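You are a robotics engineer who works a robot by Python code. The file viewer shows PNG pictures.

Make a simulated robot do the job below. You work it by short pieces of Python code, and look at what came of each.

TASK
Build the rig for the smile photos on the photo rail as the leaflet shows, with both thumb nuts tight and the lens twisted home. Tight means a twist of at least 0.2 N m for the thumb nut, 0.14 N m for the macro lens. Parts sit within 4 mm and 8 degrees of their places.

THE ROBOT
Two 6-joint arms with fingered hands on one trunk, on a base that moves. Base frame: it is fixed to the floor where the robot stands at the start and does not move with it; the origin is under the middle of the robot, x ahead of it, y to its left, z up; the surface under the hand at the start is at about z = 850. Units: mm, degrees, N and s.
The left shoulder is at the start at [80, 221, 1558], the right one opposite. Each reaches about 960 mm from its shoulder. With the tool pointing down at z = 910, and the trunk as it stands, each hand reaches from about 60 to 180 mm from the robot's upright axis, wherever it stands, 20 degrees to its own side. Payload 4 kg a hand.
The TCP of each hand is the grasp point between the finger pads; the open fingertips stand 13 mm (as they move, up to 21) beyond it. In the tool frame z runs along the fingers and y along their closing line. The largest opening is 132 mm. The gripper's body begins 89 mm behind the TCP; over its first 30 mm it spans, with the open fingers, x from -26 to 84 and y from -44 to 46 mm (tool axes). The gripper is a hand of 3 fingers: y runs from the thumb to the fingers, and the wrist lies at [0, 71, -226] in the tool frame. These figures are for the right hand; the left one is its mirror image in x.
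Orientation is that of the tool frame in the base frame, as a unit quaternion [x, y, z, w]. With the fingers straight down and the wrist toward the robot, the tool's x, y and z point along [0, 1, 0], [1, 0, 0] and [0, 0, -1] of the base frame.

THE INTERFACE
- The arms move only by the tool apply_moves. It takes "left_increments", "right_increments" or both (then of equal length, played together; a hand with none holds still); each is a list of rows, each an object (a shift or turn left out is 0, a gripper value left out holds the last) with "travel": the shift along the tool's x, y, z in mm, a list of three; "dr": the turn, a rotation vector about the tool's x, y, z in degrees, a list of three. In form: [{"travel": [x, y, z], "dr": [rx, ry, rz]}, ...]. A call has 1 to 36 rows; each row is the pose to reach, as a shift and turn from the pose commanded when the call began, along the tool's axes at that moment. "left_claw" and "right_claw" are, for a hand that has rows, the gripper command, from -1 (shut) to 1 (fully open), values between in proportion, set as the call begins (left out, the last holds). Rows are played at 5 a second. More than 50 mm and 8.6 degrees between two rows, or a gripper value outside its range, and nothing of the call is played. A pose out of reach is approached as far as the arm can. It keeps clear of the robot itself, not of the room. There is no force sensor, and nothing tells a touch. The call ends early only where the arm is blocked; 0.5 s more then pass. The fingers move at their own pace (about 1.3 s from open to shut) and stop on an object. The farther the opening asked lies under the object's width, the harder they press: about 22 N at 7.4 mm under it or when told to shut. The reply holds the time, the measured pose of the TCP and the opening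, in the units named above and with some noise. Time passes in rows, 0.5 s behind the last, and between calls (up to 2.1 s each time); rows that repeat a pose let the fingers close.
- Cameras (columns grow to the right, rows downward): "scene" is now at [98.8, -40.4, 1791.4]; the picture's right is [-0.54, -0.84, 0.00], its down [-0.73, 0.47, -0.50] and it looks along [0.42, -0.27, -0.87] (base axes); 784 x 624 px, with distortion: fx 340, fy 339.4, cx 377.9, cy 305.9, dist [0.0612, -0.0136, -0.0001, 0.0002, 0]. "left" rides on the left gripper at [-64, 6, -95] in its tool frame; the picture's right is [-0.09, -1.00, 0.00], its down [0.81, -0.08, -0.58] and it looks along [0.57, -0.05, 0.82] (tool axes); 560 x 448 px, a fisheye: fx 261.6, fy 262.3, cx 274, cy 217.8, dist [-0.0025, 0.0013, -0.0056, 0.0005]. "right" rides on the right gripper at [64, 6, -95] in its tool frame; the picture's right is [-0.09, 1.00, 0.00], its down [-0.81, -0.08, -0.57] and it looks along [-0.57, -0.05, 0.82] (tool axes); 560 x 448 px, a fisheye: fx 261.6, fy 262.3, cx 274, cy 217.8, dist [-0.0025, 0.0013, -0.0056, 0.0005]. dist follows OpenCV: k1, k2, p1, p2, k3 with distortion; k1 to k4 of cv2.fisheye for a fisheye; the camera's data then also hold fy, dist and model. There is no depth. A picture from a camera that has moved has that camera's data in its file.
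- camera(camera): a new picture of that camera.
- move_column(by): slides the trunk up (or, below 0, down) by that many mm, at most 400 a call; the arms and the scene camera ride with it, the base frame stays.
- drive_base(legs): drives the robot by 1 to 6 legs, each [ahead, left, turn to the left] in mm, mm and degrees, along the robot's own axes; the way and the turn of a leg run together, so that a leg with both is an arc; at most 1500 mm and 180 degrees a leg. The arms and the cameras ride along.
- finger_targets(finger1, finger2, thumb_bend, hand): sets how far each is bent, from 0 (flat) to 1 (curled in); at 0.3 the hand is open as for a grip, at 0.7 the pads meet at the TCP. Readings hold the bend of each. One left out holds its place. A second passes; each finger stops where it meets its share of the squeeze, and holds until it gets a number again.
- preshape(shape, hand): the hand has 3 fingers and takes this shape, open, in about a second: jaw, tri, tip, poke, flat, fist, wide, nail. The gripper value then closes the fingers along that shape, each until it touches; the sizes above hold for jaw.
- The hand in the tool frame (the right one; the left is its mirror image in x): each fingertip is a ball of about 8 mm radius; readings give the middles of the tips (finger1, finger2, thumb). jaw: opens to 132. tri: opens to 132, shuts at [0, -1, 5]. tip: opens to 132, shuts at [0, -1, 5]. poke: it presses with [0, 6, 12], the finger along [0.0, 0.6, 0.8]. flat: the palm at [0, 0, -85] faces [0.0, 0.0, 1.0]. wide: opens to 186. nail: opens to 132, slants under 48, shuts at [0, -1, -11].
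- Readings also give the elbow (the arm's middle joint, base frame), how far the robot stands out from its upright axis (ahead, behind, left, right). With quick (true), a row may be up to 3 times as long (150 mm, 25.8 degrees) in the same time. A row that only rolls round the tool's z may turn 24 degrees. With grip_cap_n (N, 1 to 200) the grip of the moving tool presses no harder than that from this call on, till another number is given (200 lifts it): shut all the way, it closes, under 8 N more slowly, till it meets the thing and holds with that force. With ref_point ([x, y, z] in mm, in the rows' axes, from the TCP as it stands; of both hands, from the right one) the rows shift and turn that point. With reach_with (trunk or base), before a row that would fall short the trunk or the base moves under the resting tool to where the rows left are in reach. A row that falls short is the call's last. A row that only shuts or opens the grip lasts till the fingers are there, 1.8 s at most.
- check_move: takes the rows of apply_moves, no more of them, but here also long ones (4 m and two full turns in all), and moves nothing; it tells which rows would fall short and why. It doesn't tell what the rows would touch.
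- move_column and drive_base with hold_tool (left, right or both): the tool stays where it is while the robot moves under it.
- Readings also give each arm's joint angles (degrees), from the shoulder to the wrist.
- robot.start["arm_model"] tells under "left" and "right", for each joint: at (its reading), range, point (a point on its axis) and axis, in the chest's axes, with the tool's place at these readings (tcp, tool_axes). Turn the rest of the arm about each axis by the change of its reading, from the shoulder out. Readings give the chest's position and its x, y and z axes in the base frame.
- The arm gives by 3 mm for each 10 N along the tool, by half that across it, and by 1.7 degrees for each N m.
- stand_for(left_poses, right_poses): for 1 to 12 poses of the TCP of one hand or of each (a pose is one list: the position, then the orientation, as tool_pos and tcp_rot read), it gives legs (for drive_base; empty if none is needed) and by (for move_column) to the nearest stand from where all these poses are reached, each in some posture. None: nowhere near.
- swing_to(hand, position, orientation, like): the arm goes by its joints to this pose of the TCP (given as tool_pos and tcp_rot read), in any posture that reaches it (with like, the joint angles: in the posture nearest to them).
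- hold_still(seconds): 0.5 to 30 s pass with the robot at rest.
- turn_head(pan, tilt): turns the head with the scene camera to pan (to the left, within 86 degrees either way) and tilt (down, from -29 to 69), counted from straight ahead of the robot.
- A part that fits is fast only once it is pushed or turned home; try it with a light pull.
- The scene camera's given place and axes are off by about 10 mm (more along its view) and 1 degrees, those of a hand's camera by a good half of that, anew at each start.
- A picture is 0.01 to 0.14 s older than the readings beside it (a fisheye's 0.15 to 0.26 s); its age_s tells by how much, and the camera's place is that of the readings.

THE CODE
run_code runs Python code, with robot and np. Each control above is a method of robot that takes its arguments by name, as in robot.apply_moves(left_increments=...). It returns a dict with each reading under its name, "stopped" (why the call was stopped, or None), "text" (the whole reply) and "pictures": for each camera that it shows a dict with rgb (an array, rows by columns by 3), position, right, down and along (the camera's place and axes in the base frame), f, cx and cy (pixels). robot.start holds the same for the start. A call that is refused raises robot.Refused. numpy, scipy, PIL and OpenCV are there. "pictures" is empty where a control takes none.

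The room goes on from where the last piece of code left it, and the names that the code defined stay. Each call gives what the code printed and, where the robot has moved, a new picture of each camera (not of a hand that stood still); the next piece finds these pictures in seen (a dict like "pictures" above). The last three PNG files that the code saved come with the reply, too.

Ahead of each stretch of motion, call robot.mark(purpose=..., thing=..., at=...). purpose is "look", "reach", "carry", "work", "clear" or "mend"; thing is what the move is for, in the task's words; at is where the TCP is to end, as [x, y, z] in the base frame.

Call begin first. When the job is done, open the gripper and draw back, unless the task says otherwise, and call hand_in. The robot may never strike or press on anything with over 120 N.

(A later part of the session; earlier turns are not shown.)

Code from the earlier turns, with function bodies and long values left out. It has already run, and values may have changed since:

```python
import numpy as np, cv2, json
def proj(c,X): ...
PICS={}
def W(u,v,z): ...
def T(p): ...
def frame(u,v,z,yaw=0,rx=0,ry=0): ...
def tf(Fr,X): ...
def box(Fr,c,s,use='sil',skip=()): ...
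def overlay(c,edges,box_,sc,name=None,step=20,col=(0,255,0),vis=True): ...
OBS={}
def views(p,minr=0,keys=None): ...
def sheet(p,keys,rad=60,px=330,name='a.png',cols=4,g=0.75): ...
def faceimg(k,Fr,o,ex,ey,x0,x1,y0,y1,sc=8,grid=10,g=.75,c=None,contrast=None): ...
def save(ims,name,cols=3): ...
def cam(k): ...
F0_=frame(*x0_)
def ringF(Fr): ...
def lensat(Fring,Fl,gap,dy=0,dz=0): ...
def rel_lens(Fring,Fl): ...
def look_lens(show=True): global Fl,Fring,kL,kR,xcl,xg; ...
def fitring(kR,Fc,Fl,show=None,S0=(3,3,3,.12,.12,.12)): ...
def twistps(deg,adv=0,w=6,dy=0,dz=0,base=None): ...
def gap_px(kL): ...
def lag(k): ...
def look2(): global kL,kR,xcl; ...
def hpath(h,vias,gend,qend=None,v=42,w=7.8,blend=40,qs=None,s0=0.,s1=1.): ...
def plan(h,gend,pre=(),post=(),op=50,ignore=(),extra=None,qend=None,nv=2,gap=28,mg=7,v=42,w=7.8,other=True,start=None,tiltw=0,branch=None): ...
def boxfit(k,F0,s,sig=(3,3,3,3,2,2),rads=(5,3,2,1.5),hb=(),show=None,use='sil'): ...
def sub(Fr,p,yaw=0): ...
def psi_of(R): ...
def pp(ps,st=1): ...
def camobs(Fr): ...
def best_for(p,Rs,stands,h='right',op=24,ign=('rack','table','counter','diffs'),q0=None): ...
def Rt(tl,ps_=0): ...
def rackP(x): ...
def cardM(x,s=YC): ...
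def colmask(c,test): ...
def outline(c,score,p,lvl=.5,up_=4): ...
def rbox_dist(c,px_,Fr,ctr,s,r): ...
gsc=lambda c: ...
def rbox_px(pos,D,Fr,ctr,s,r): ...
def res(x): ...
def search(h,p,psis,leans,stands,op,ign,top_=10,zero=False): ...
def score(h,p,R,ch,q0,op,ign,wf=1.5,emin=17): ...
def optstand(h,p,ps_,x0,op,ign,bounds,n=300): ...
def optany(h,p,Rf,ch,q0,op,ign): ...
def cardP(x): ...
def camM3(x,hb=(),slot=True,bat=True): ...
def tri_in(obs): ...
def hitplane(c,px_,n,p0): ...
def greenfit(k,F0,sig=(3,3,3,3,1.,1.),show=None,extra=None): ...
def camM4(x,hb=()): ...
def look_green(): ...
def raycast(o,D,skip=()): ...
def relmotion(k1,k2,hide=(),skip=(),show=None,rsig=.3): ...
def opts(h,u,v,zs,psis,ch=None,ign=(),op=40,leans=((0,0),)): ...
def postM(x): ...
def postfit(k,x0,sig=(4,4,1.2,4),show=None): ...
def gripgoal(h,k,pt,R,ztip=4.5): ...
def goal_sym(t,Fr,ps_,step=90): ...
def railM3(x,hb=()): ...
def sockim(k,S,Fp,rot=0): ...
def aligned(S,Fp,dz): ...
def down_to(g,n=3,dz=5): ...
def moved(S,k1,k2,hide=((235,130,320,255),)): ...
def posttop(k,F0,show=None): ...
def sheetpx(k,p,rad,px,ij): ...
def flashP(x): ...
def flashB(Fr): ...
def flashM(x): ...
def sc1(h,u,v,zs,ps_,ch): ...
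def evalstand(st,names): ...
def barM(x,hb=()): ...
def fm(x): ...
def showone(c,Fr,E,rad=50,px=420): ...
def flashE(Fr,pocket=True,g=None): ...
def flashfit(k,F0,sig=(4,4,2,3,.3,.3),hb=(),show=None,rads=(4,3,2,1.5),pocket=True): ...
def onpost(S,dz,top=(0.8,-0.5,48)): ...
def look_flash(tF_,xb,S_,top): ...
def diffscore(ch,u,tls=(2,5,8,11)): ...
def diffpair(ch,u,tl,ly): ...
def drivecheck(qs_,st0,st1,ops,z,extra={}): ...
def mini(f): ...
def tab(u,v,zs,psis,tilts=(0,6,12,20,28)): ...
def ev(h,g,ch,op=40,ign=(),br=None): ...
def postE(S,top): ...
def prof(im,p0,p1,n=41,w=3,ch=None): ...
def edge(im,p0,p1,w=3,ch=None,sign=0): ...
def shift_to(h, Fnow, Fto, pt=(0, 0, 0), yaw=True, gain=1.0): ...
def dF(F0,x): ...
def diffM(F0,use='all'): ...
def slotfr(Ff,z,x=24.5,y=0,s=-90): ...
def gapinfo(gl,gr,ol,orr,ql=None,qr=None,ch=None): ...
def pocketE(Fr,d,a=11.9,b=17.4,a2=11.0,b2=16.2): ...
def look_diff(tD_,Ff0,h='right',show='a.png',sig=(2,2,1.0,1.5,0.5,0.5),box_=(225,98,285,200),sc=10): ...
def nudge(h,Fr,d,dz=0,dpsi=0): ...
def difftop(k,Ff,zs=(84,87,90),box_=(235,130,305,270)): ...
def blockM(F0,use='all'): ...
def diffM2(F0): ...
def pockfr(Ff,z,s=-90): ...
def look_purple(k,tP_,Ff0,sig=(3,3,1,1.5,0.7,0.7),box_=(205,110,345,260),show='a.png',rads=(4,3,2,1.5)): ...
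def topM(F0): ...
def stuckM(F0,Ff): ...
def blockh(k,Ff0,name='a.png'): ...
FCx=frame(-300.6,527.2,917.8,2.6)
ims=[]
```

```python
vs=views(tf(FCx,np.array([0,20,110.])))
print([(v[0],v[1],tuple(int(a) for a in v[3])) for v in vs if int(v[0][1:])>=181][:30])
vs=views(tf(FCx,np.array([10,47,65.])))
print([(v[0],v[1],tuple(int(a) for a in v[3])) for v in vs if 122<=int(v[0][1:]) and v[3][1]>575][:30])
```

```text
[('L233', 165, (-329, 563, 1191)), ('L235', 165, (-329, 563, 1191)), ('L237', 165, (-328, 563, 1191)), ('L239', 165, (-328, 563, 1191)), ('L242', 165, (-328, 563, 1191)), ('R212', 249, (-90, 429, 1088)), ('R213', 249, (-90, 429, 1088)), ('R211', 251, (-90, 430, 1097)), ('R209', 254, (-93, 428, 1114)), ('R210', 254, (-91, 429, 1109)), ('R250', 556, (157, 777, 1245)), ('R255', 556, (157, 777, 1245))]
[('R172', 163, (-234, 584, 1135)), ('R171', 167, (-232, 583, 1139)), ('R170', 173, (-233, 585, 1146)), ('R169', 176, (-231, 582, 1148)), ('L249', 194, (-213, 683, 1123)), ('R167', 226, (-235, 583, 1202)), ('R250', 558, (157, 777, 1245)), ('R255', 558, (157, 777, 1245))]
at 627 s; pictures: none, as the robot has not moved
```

```python
def obsE(n): 
    Fr,hs=OBS[n]; return box(Fr,[0,0,0],2*hs,'all')
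ims=[]
for k in ('L233','R212','R209','R180','R177','R172'):
    c=dict(cam(k)); c['rgb']=(255*np.clip(c['rgb']/255.*1.3,0,1)**0.6).astype(np.uint8)
    P=proj(c,np.array([tf(FCx,np.array(p,float)) for p in ([-25,-66,80],[25,-66,80],[-25,47,80],[25,47,80],[0,0,145],[25,-66,110],[-25,47,110])]))
    x0,y0=np.nanmin(P,0).astype(int)-8; x1,y1=np.nanmax(P,0).astype(int)+8; x0=max(x0,0);y0=max(y0,0)
    sc=600/max(x1-x0,y1-y0)
    ims.append(overlay(c,obsE('battery')+obsE('card')+obsE('trigger')+obsE('shoe'),(x0,y0,x1,y1),sc,step=20))
save(ims,'a.png',cols=3)
vs=views(W(-300,880,900)); print([(v[0],v[1],tuple(int(a) for a in v[3])) for v in vs if int(v[0][1:])<118][:30])
```

```text
[('L110', 157, (-274, 791, 1027)), ('L111', 177, (-273, 790, 1050)), ('L114', 179, (-278, 765, 1037)), ('L112', 180, (-278, 765, 1037)), ('L113', 180, (-278, 765, 1037)), ('L109', 188, (-273, 791, 1064)), ('L21', 267, (-106, 787, 1059)), ('L57', 289, (-266, 863, 1187)), ('L39', 386, (-187, 518, 976)), ('L35', 387, (-185, 518, 976)), ('R85', 390, (-194, 515, 988)), ('R87', 392, (-88, 562, 990)), ('R88', 392, (-89, 561, 988)), ('L107', 430, (-273, 465, 1013)), ('L108', 431, (-274, 465, 1018)), ('L106', 433, (-274, 465, 1023)), ('L105', 434, (-273, 471, 1044)), ('R65', 467, (-191, 434, 988)), ('L116', 487, (-298, 433, 1094)), ('L115', 496, (-295, 427, 1104)), ('R9', 556, (224, 813, 1075)), ('R6', 692, (252, 522, 1117)), ('R5', 746, (117, 337, 1197))]
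at 627 s; pictures: a.png
```

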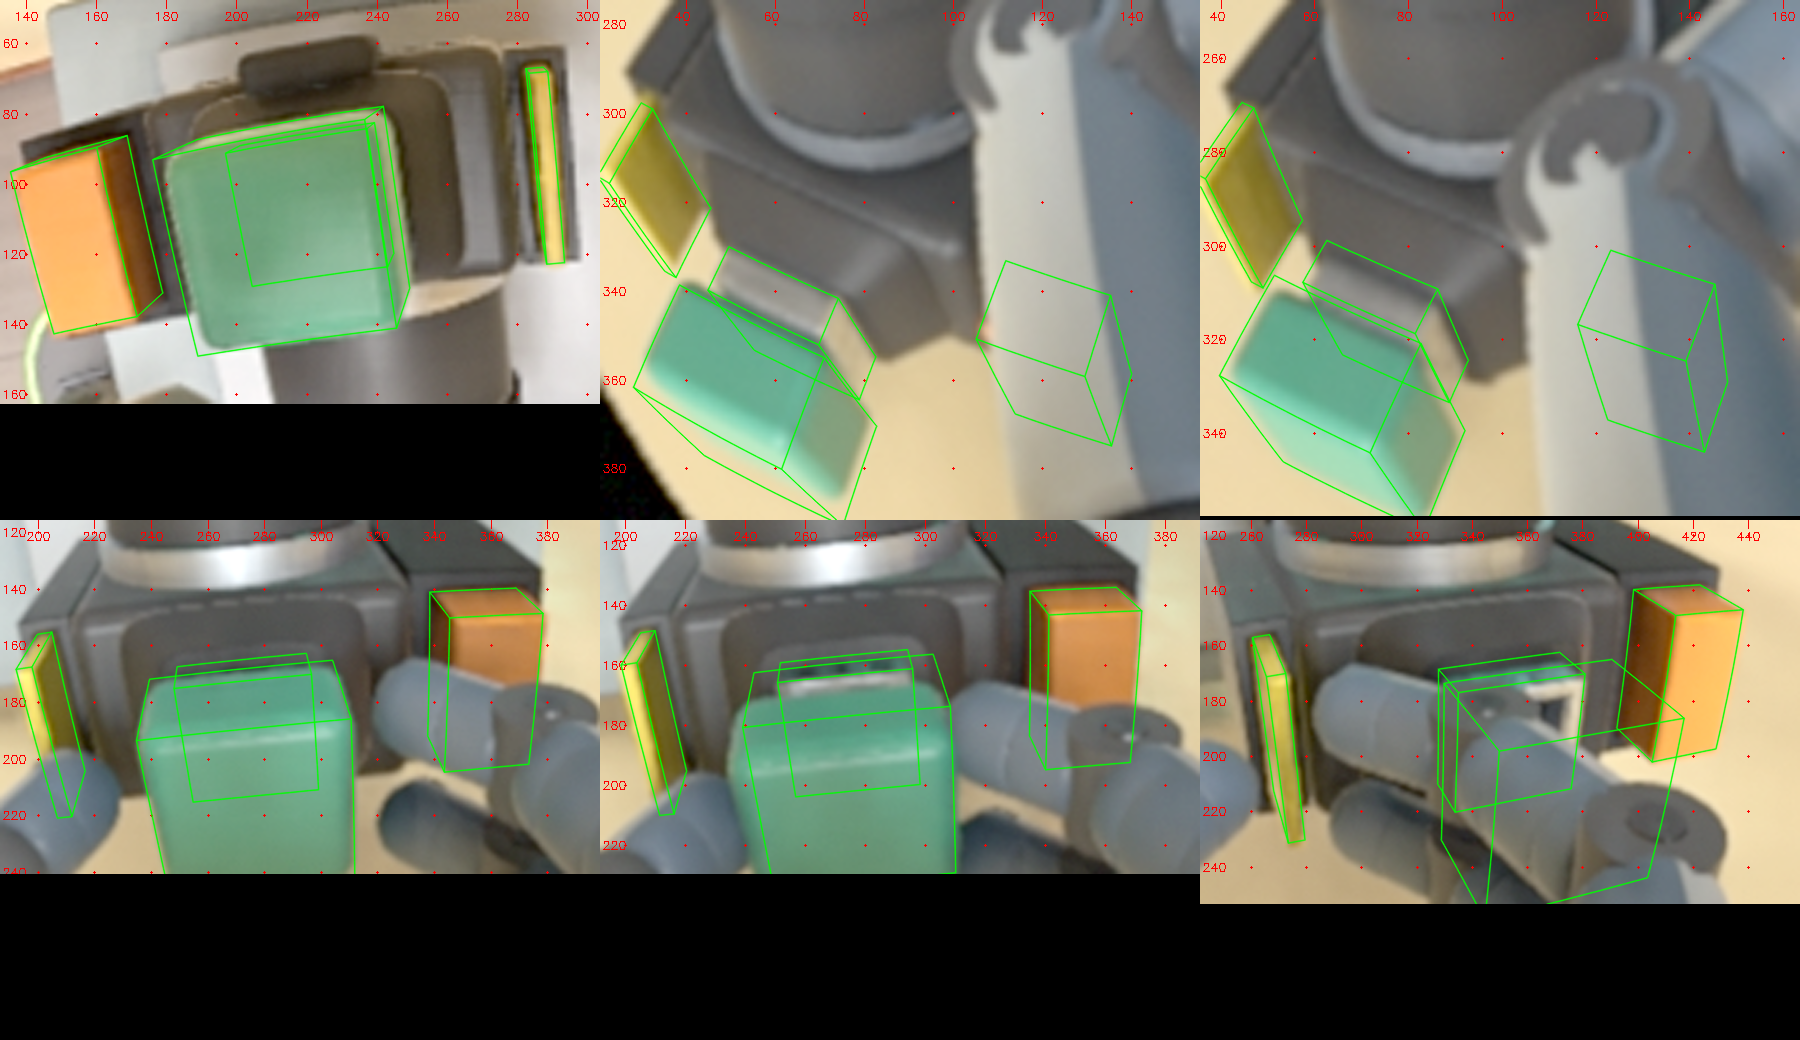

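```python
ims=[]
for k in ('R135','R137','R138','R140','R150','R152','R169','R170','R171','R172','L128','L130'):
    try: ims.append(faceimg(k,FCx,[22.9,0,0],[0,1,0],[0,0,1],20,60,5,115,sc=6,grid=10,g=0.5))
    except Exception as e: print(k,e)
save(ims,'a.png',cols=6)
ims=[]
for k in ('L21','R9'):
    ims.append(faceimg(k,F0_,[22.9,0,0],[0,1,0],[0,0,1],-75,60,5,125,sc=5,grid=10,g=0.5))
for k in ('L249','L251','L227','L228','R169','R171'):
    ims.append(faceimg(k,FCx,[0,47.4,0],[-1,0,0],[0,0,1],-35,35,5,115,sc=5,grid=10,g=0.5))
save(ims,'b.png',cols=4)
```

```text
at 627 s; pictures: a.png
```

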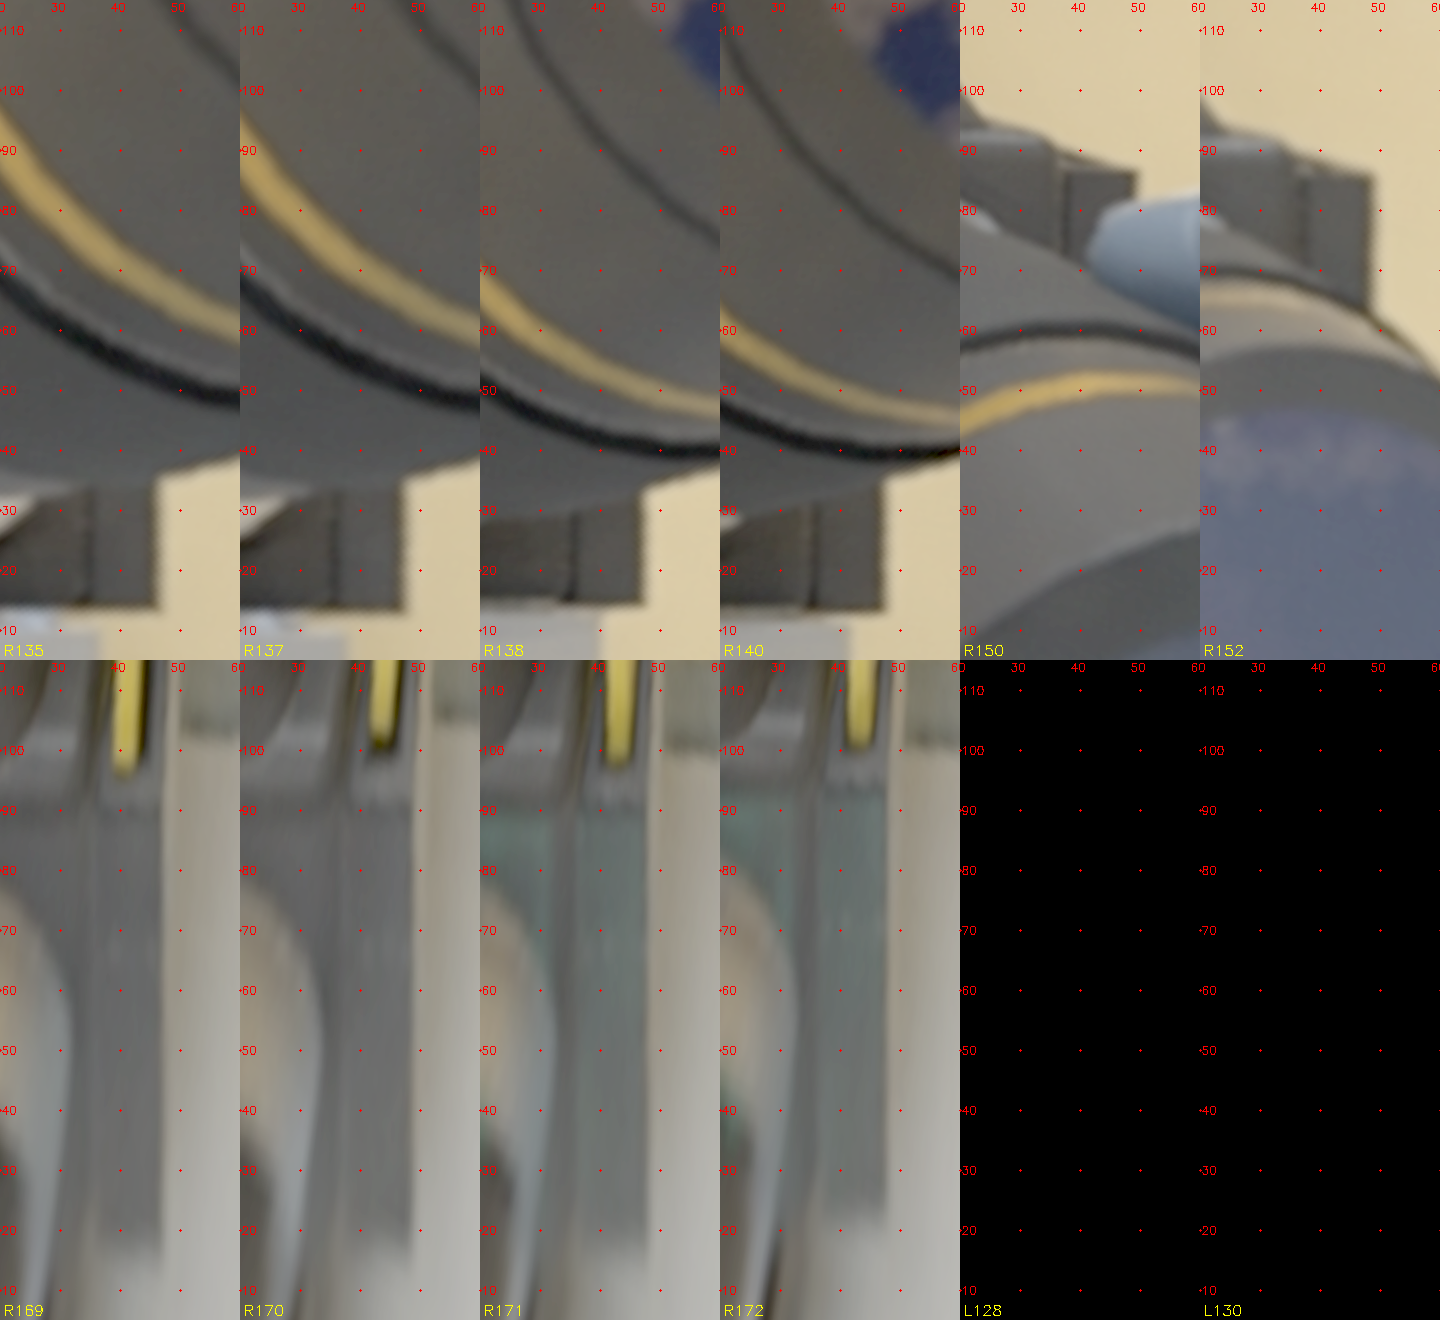

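```python
save(ims[:2],'c.png',cols=2); save(ims[2:],'d.png',cols=6)
for k in ('L249','L251','L227','L228','L243','L245','L247','R232','R240','R241'):
    c=cam(k); print(k,T(c['position']).round(0),proj(c,tf(FCx,np.array([0,47.4,65.]))))
```

```text
L249 [-213.  683. 1123.] [[98.9  6.7]]
L251 [-215.  687. 1116.] [[88.2 11.2]]
L227 [-236.  680. 1091.] [[38.4  9.8]]
L228 [-235.  683. 1080.] [[20.4 13.7]]
L243 [-243.  822. 1007.] [[173.9 421.6]]
L245 [-241.  826.  973.] [[165.9 455.5]]
L247 [-241.  826.  972.] [[165.9 455.6]]
R232 [-119.  708. 1171.] [[157.2 286.4]]
R240 [-122.  712. 1113.] [[148.7 332.2]]
R241 [-122.  712. 1113.] [[148.8 332. ]]
at 627 s; pictures: c.png
```

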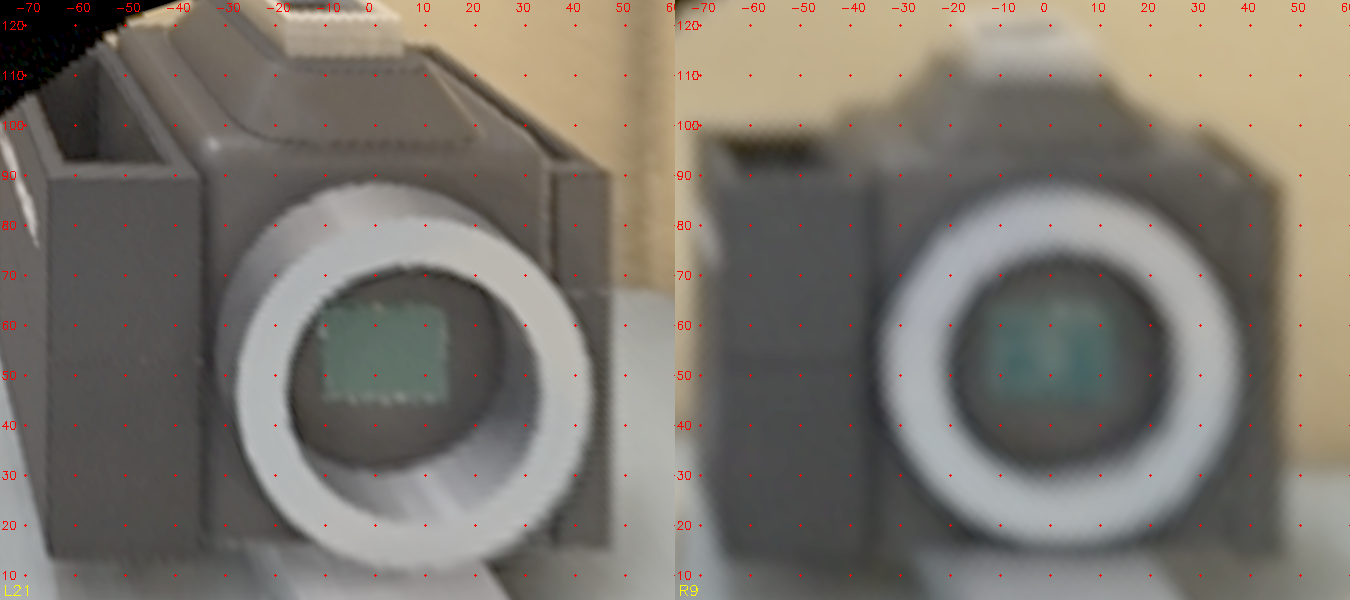

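```python
p=W(20,825,870)
vs=views(p); print([(v[0],v[1],tuple(int(a) for a in v[3])) for v in vs][:40])
print(mini(sheet))
sheet(p,[v[0] for v in vs[:12]],rad=70,px=420,name='a.png',cols=4,g=0.8)
```

```text
[('L20', 155, (-106, 786, 952)), ('L19', 173, (-105, 785, 983)), ('R8', 183, (177, 878, 949)), ('L225', 200, (38, 670, 996)), ('L2', 214, (-6, 717, 1054)), ('R7', 218, (188, 869, 1004)), ('L21', 230, (-106, 787, 1059)), ('R12', 276, (210, 803, 1070)), ('L101', 286, (-167, 743, 1072)), ('L102', 287, (-168, 743, 1072)), ('R9', 289, (224, 813, 1075)), ('L22', 333, (-110, 542, 990)), ('L196', 340, (-183, 594, 1016)), ('L25', 346, (-116, 525, 977)), ('L27', 346, (-117, 524, 975)), ('L29', 347, (-117, 524, 975)), ('L24', 348, (-117, 524, 980)), ('L230', 348, (-235, 682, 1060)), ('L23', 351, (-116, 522, 987)), ('L229', 351, (-235, 683, 1067)), ('L28', 354, (-207, 573, 975)), ('L253', 354, (-216, 687, 1096)), ('L254', 354, (-216, 687, 1096)), ('L32', 355, (-124, 517, 975)), ('L41', 355, (-125, 518, 976)), ('L42', 355, (-125, 518, 976)), ('L43', 355, (-126, 518, 976)), ('L54', 355, (-126, 518, 975)), ('L26', 356, (-209, 573, 976)), ('L33', 356, (-125, 517, 977)), ('L34', 356, (-125, 517, 976)), ('L51', 356, (-127, 517, 974)), ('R92', 356, (-222, 591, 987)), ('L47', 357, (-126, 516, 975)), ('L49', 357, (-126, 517, 978)), ('L50', 357, (-127, 517, 975)), ('L53', 357, (-128, 517, 976)), ('L46', 359, (-128, 516, 977)), ('L228', 359, (-235, 683, 1080)), ('L252', 359, (-215, 687, 1104))]
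l0 →ims; keys FOR →k; cam k (1) →c, p; c 'position' [] - →d; np .linalg .norm d (1) →n, d; n / →z; np .cross z EZ (2) →x; np .linalg .norm x (1) 0.05 bool(>) J x np .linalg .norm x (1) / J EU →x; np .cross z, x (2) →y; 2 rad * px / →s; warp c, p x, rad * - y, rad * - x, s * y, s * px, px (6) .copy (0) →im; 255 im 255.0 / g ** * .astype np .uint8 (1) →im; cv2 .putText im k (3, 14) 0 0.5 (255, 0, 0) 1 (7) ims .append im (1) J len ims (1) cols % J ims .append np .zeros_like ims 0 [] (1) (1) len ims (1) cols % J J Image .fromarray np .vstack range 0 len ims (1) cols (3) i l0 FOR →i; np .hstack ims i i cols + (1) J →i; (1) (1) .save name (1) RET None; →i;
at 627 s; pictures: a.png
```

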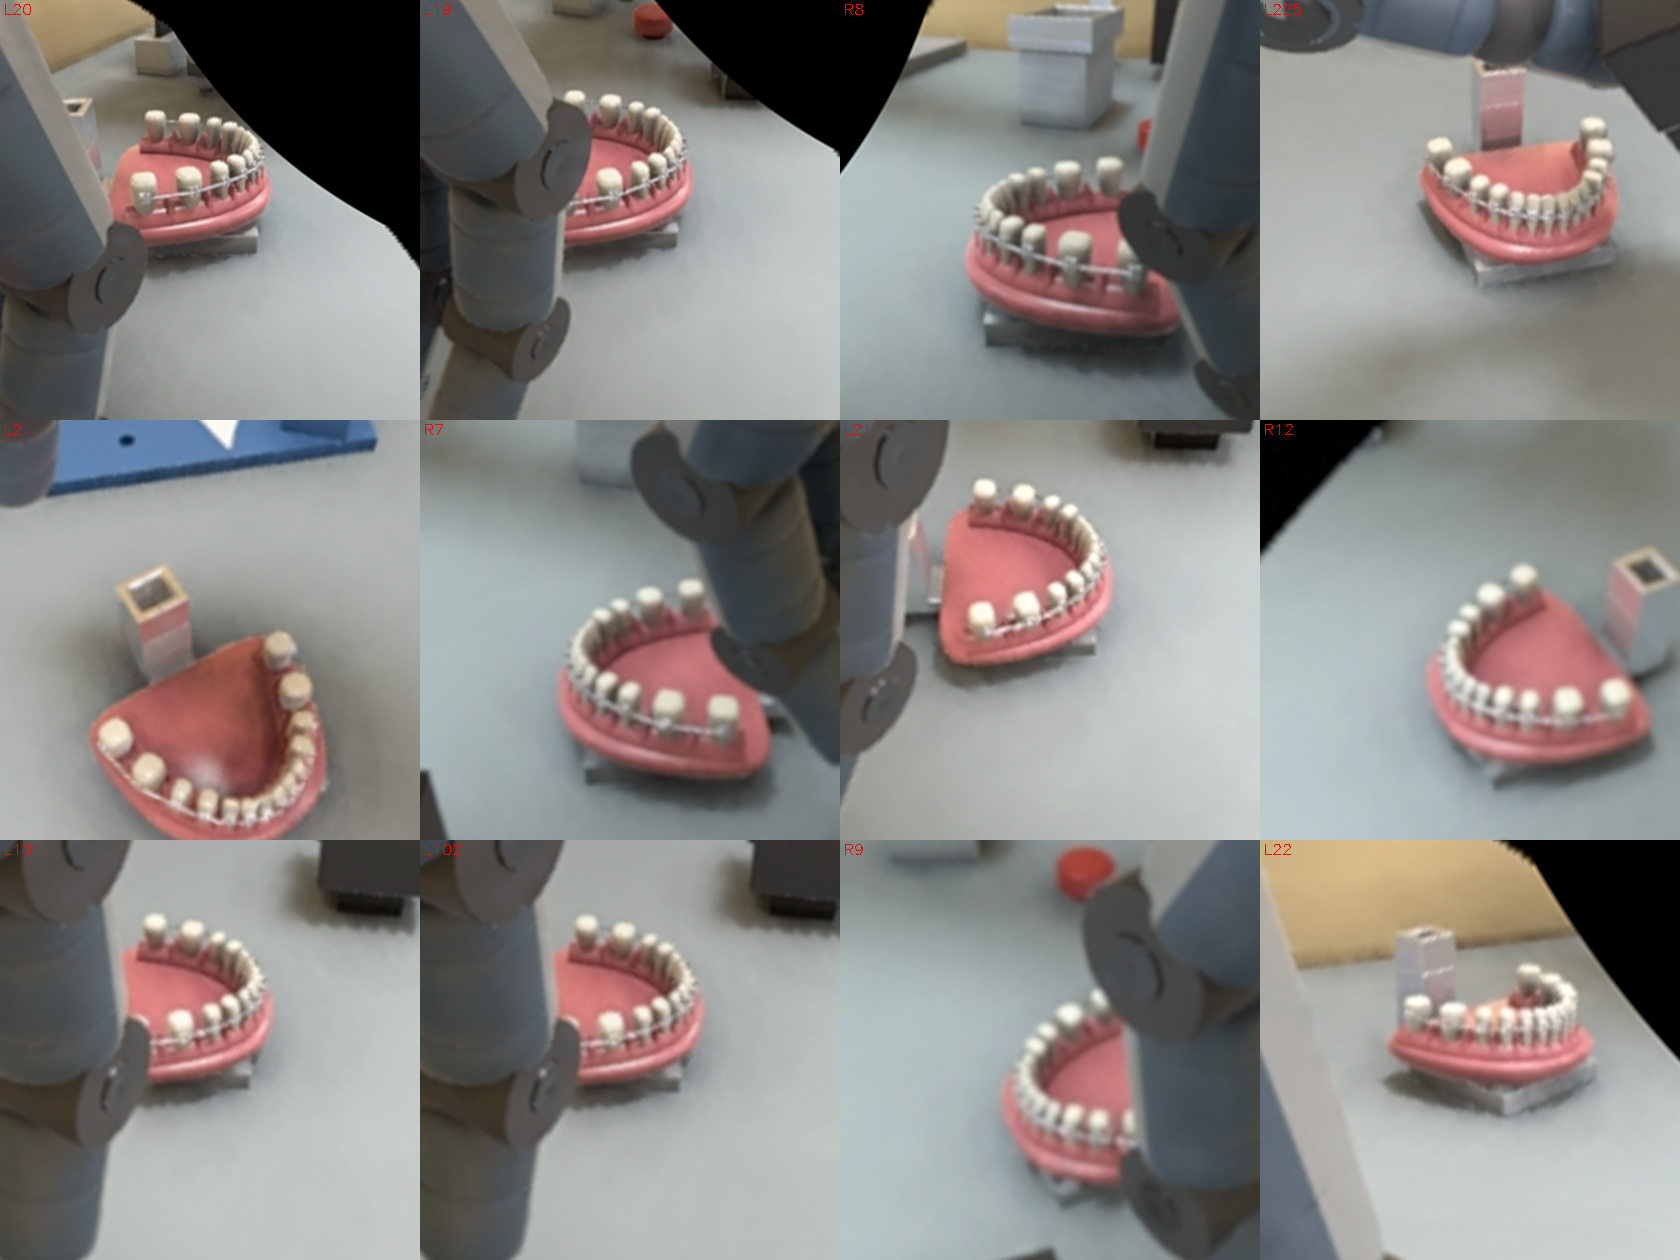

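```python
def cropat(k,p,rad,px=600,g=0.8,gain=1.0,E=None,step=10):
    c=dict(cam(k)); c['rgb']=(255*np.clip(c['rgb']/255.*gain,0,1)**g).astype(np.uint8)
    d=np.array(p)-c['position']; n=np.linalg.norm(d); z=d/n; x=np.cross(z,[0.3,0.2,0.9]); x/=np.linalg.norm(x); y=np.cross(z,x)
    P=proj(c,np.array([p+rad*(np.cos(a)*x+np.sin(a)*y) for a in np.linspace(0,6.28,12)]))
    x0,y0=np.maximum(np.nanmin(P,0).astype(int),0); x1,y1=np.nanmax(P,0).astype(int); x1=min(x1,c['rgb'].shape[1]); y1=min(y1,c['rgb'].shape[0])
    sc=px/max(x1-x0,y1-y0)
    im=overlay(c,E or [],(int(x0),int(y0),int(x1),int(y1)),sc,step=step); cv2.putText(im,k,(5,im.shape[0]-6),0,0.6,(255,255,0),2); return im
p=W(18,815,872)
save([cropat(k,p,62,620) for k in ('L2','L225','L21','R12','L22','R250')],'a.png',cols=3)
```

```text
at 627 s; pictures: a.png
```

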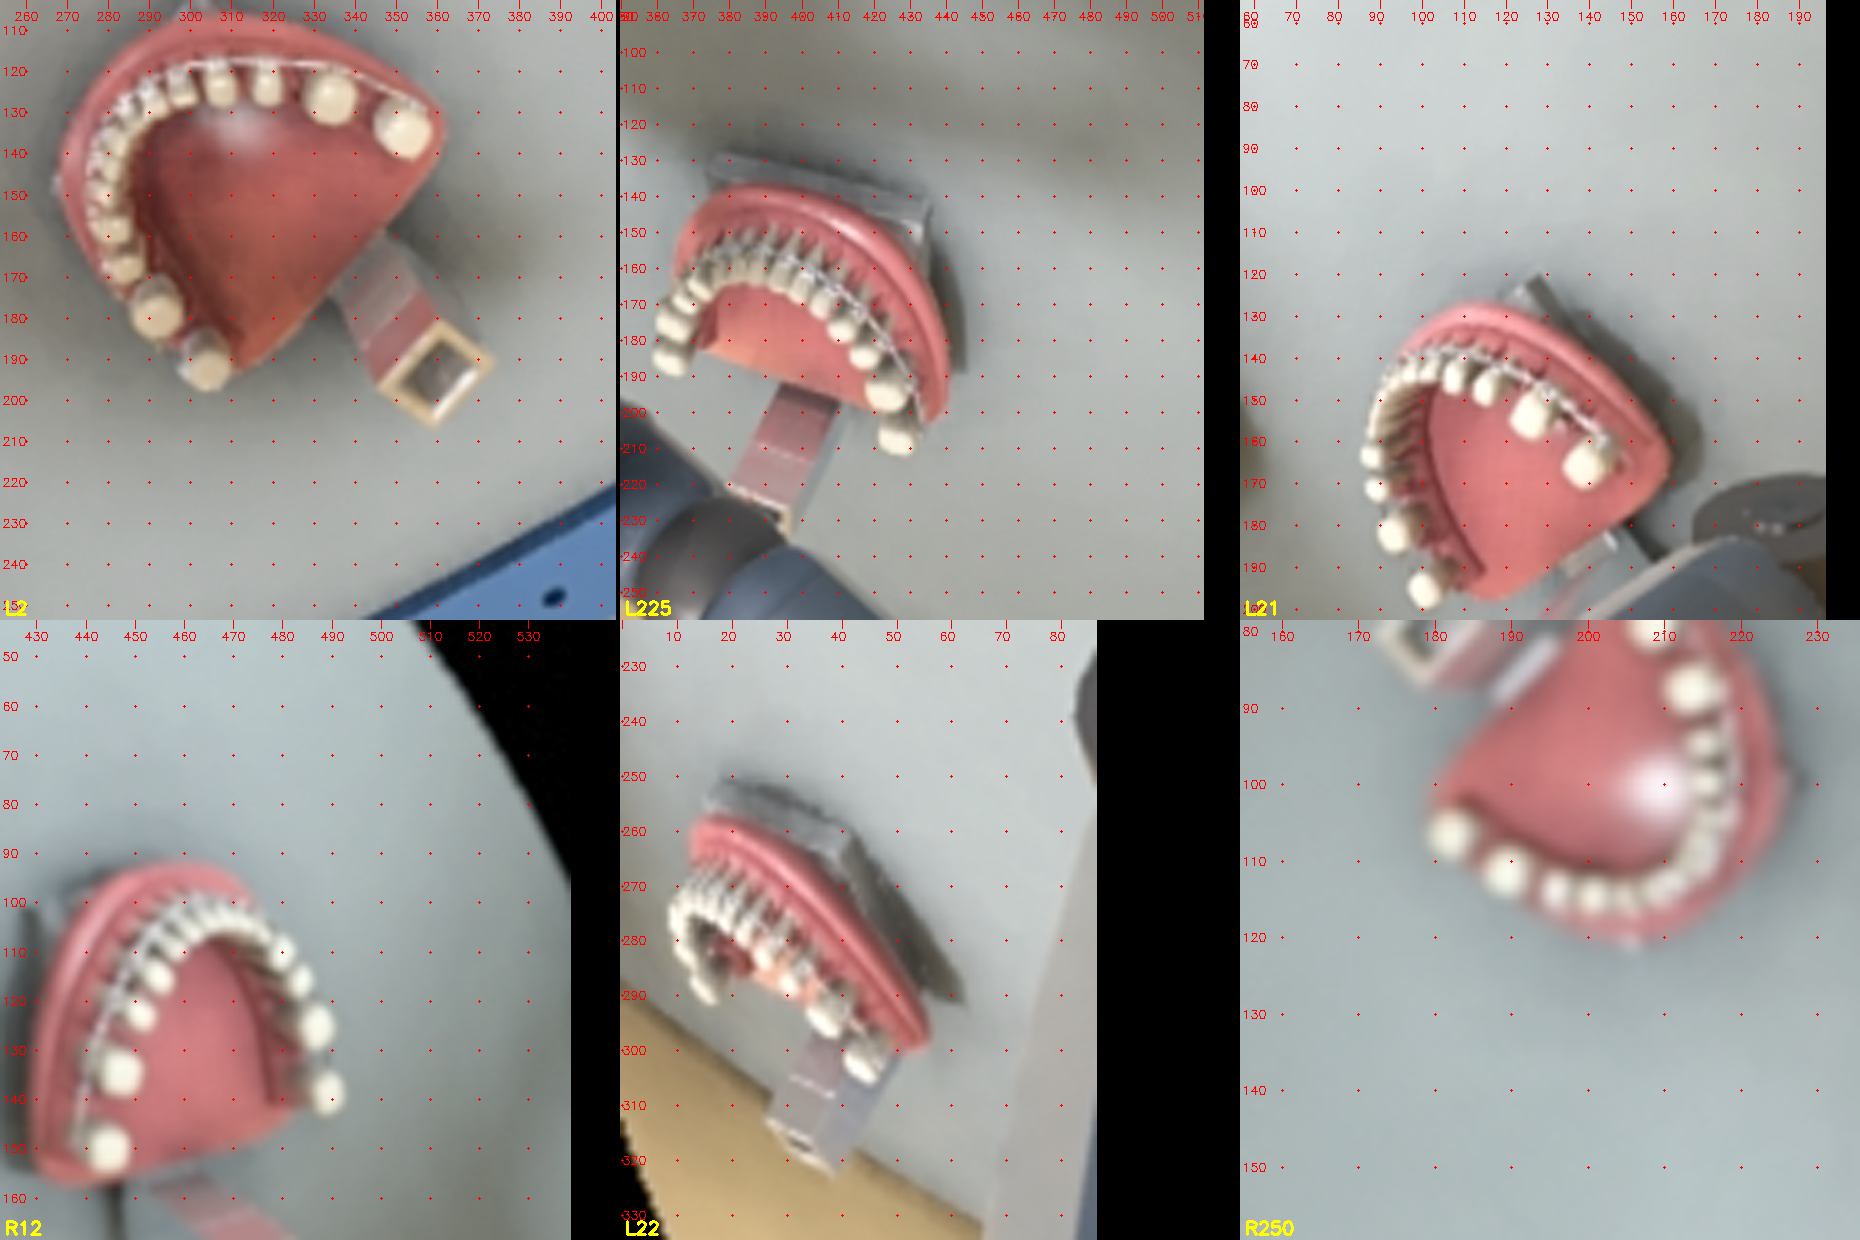

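```python
p=W(16,832,875)
save([cropat(k,p,66,880,step=10) for k in ('L2','R12','R250','L253')],'a.png',cols=2)
```

```text
at 627 s; pictures: a.png
```

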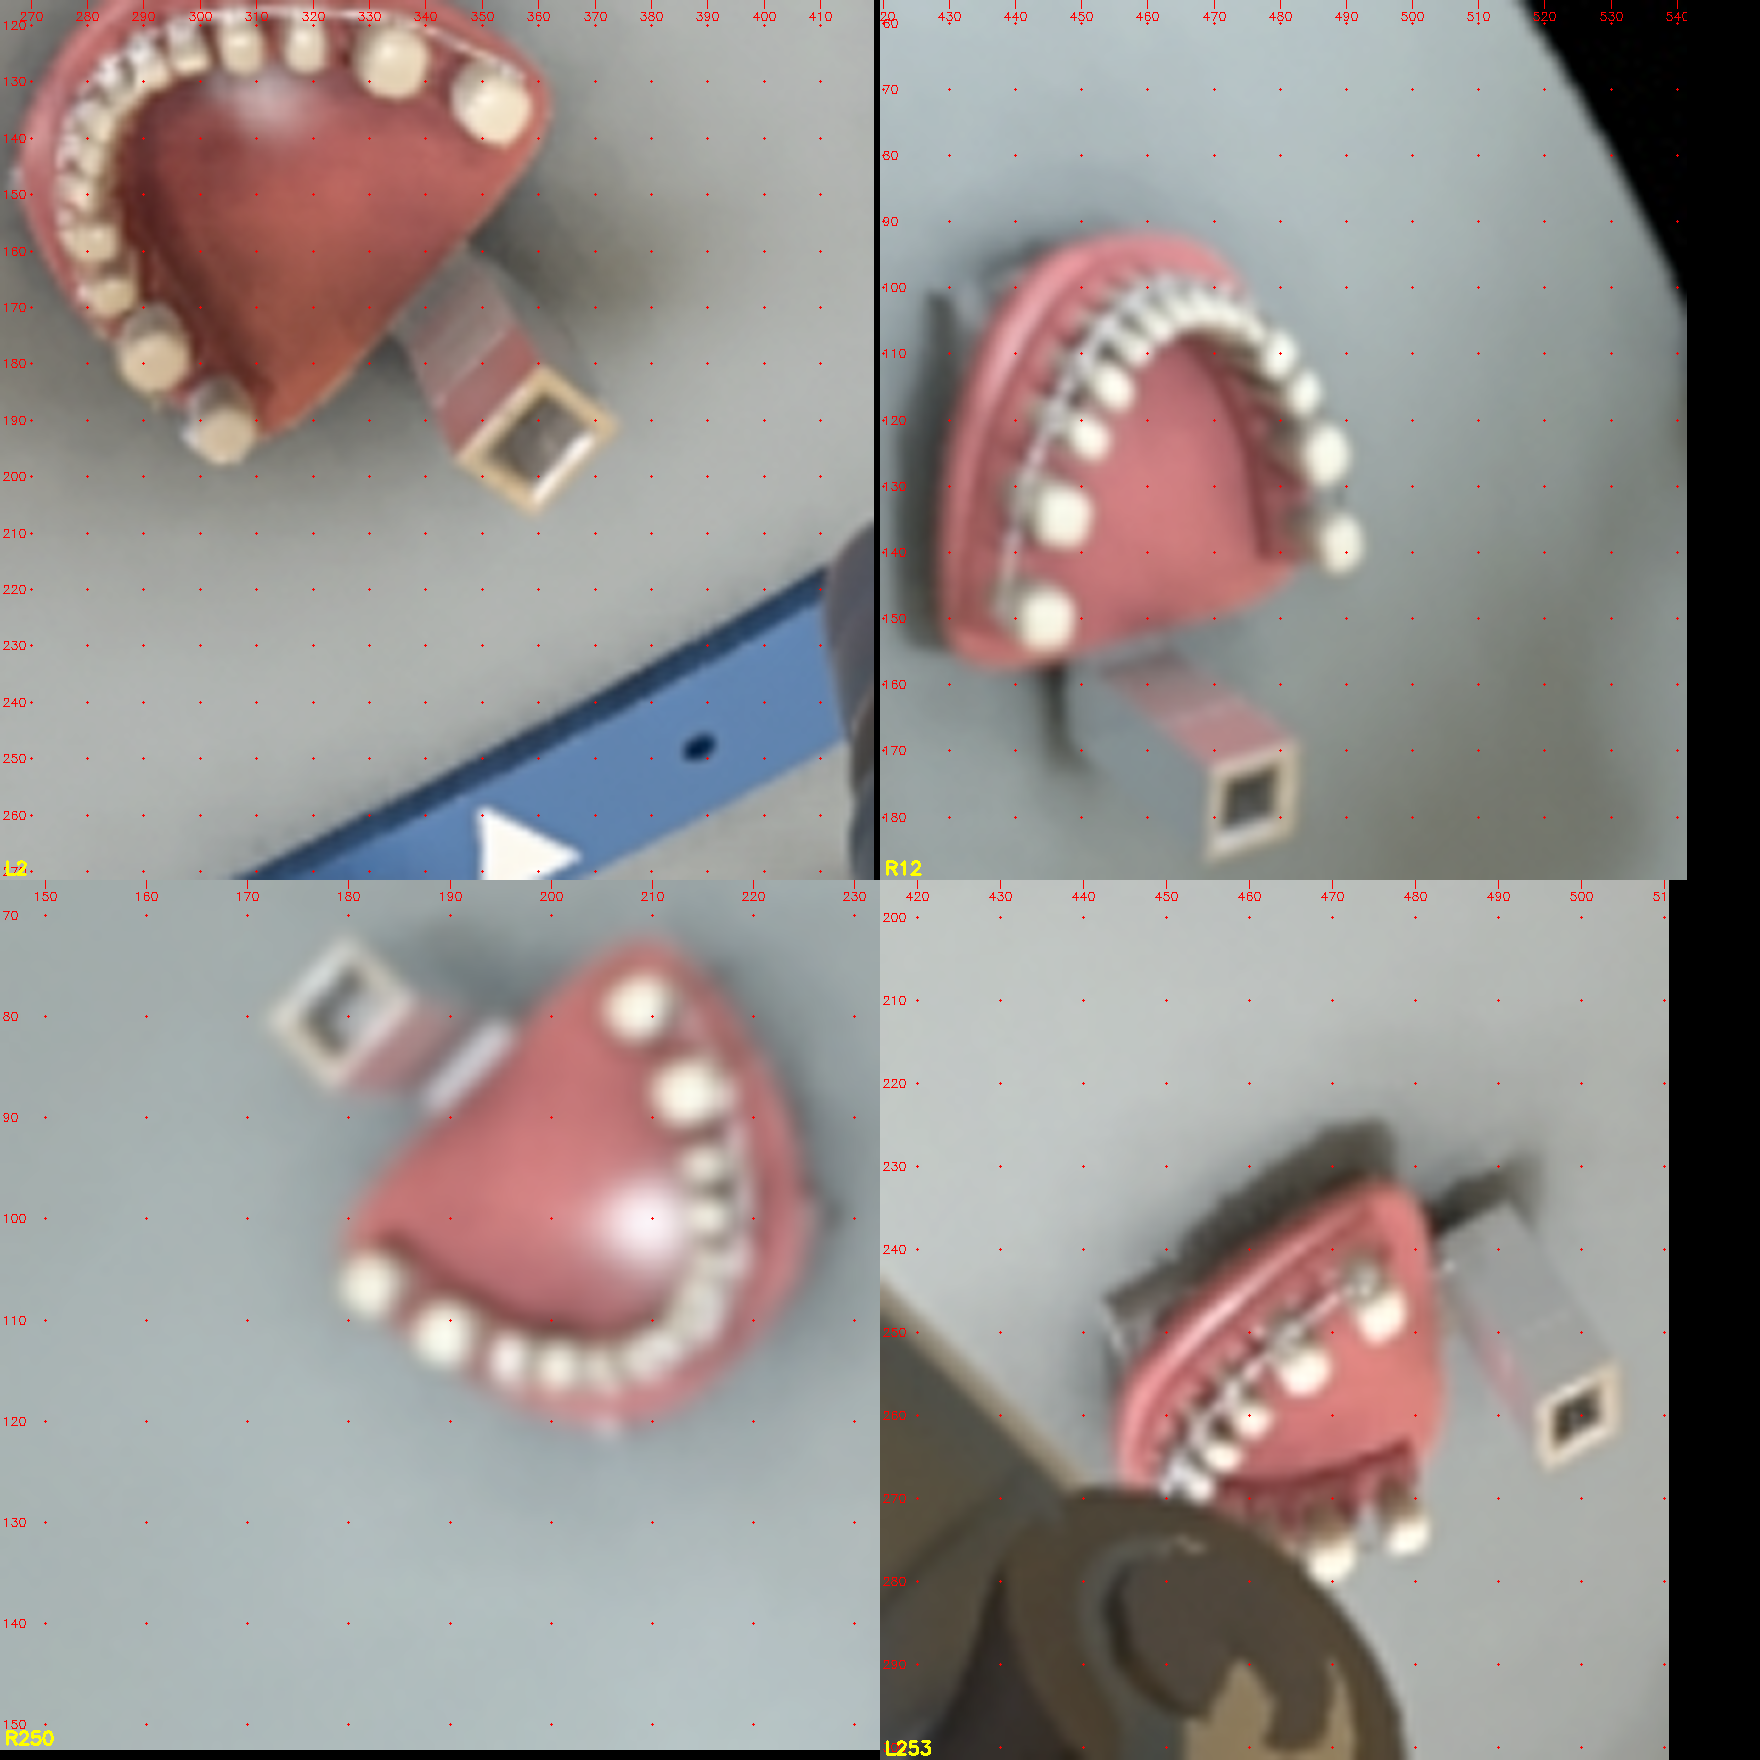

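```python
save([cropat(k,p,66,880,step=10) for k in ('L20','R8','L21','L22')],'b.png',cols=2)
```

```text
at 627 s; pictures: b.png
```

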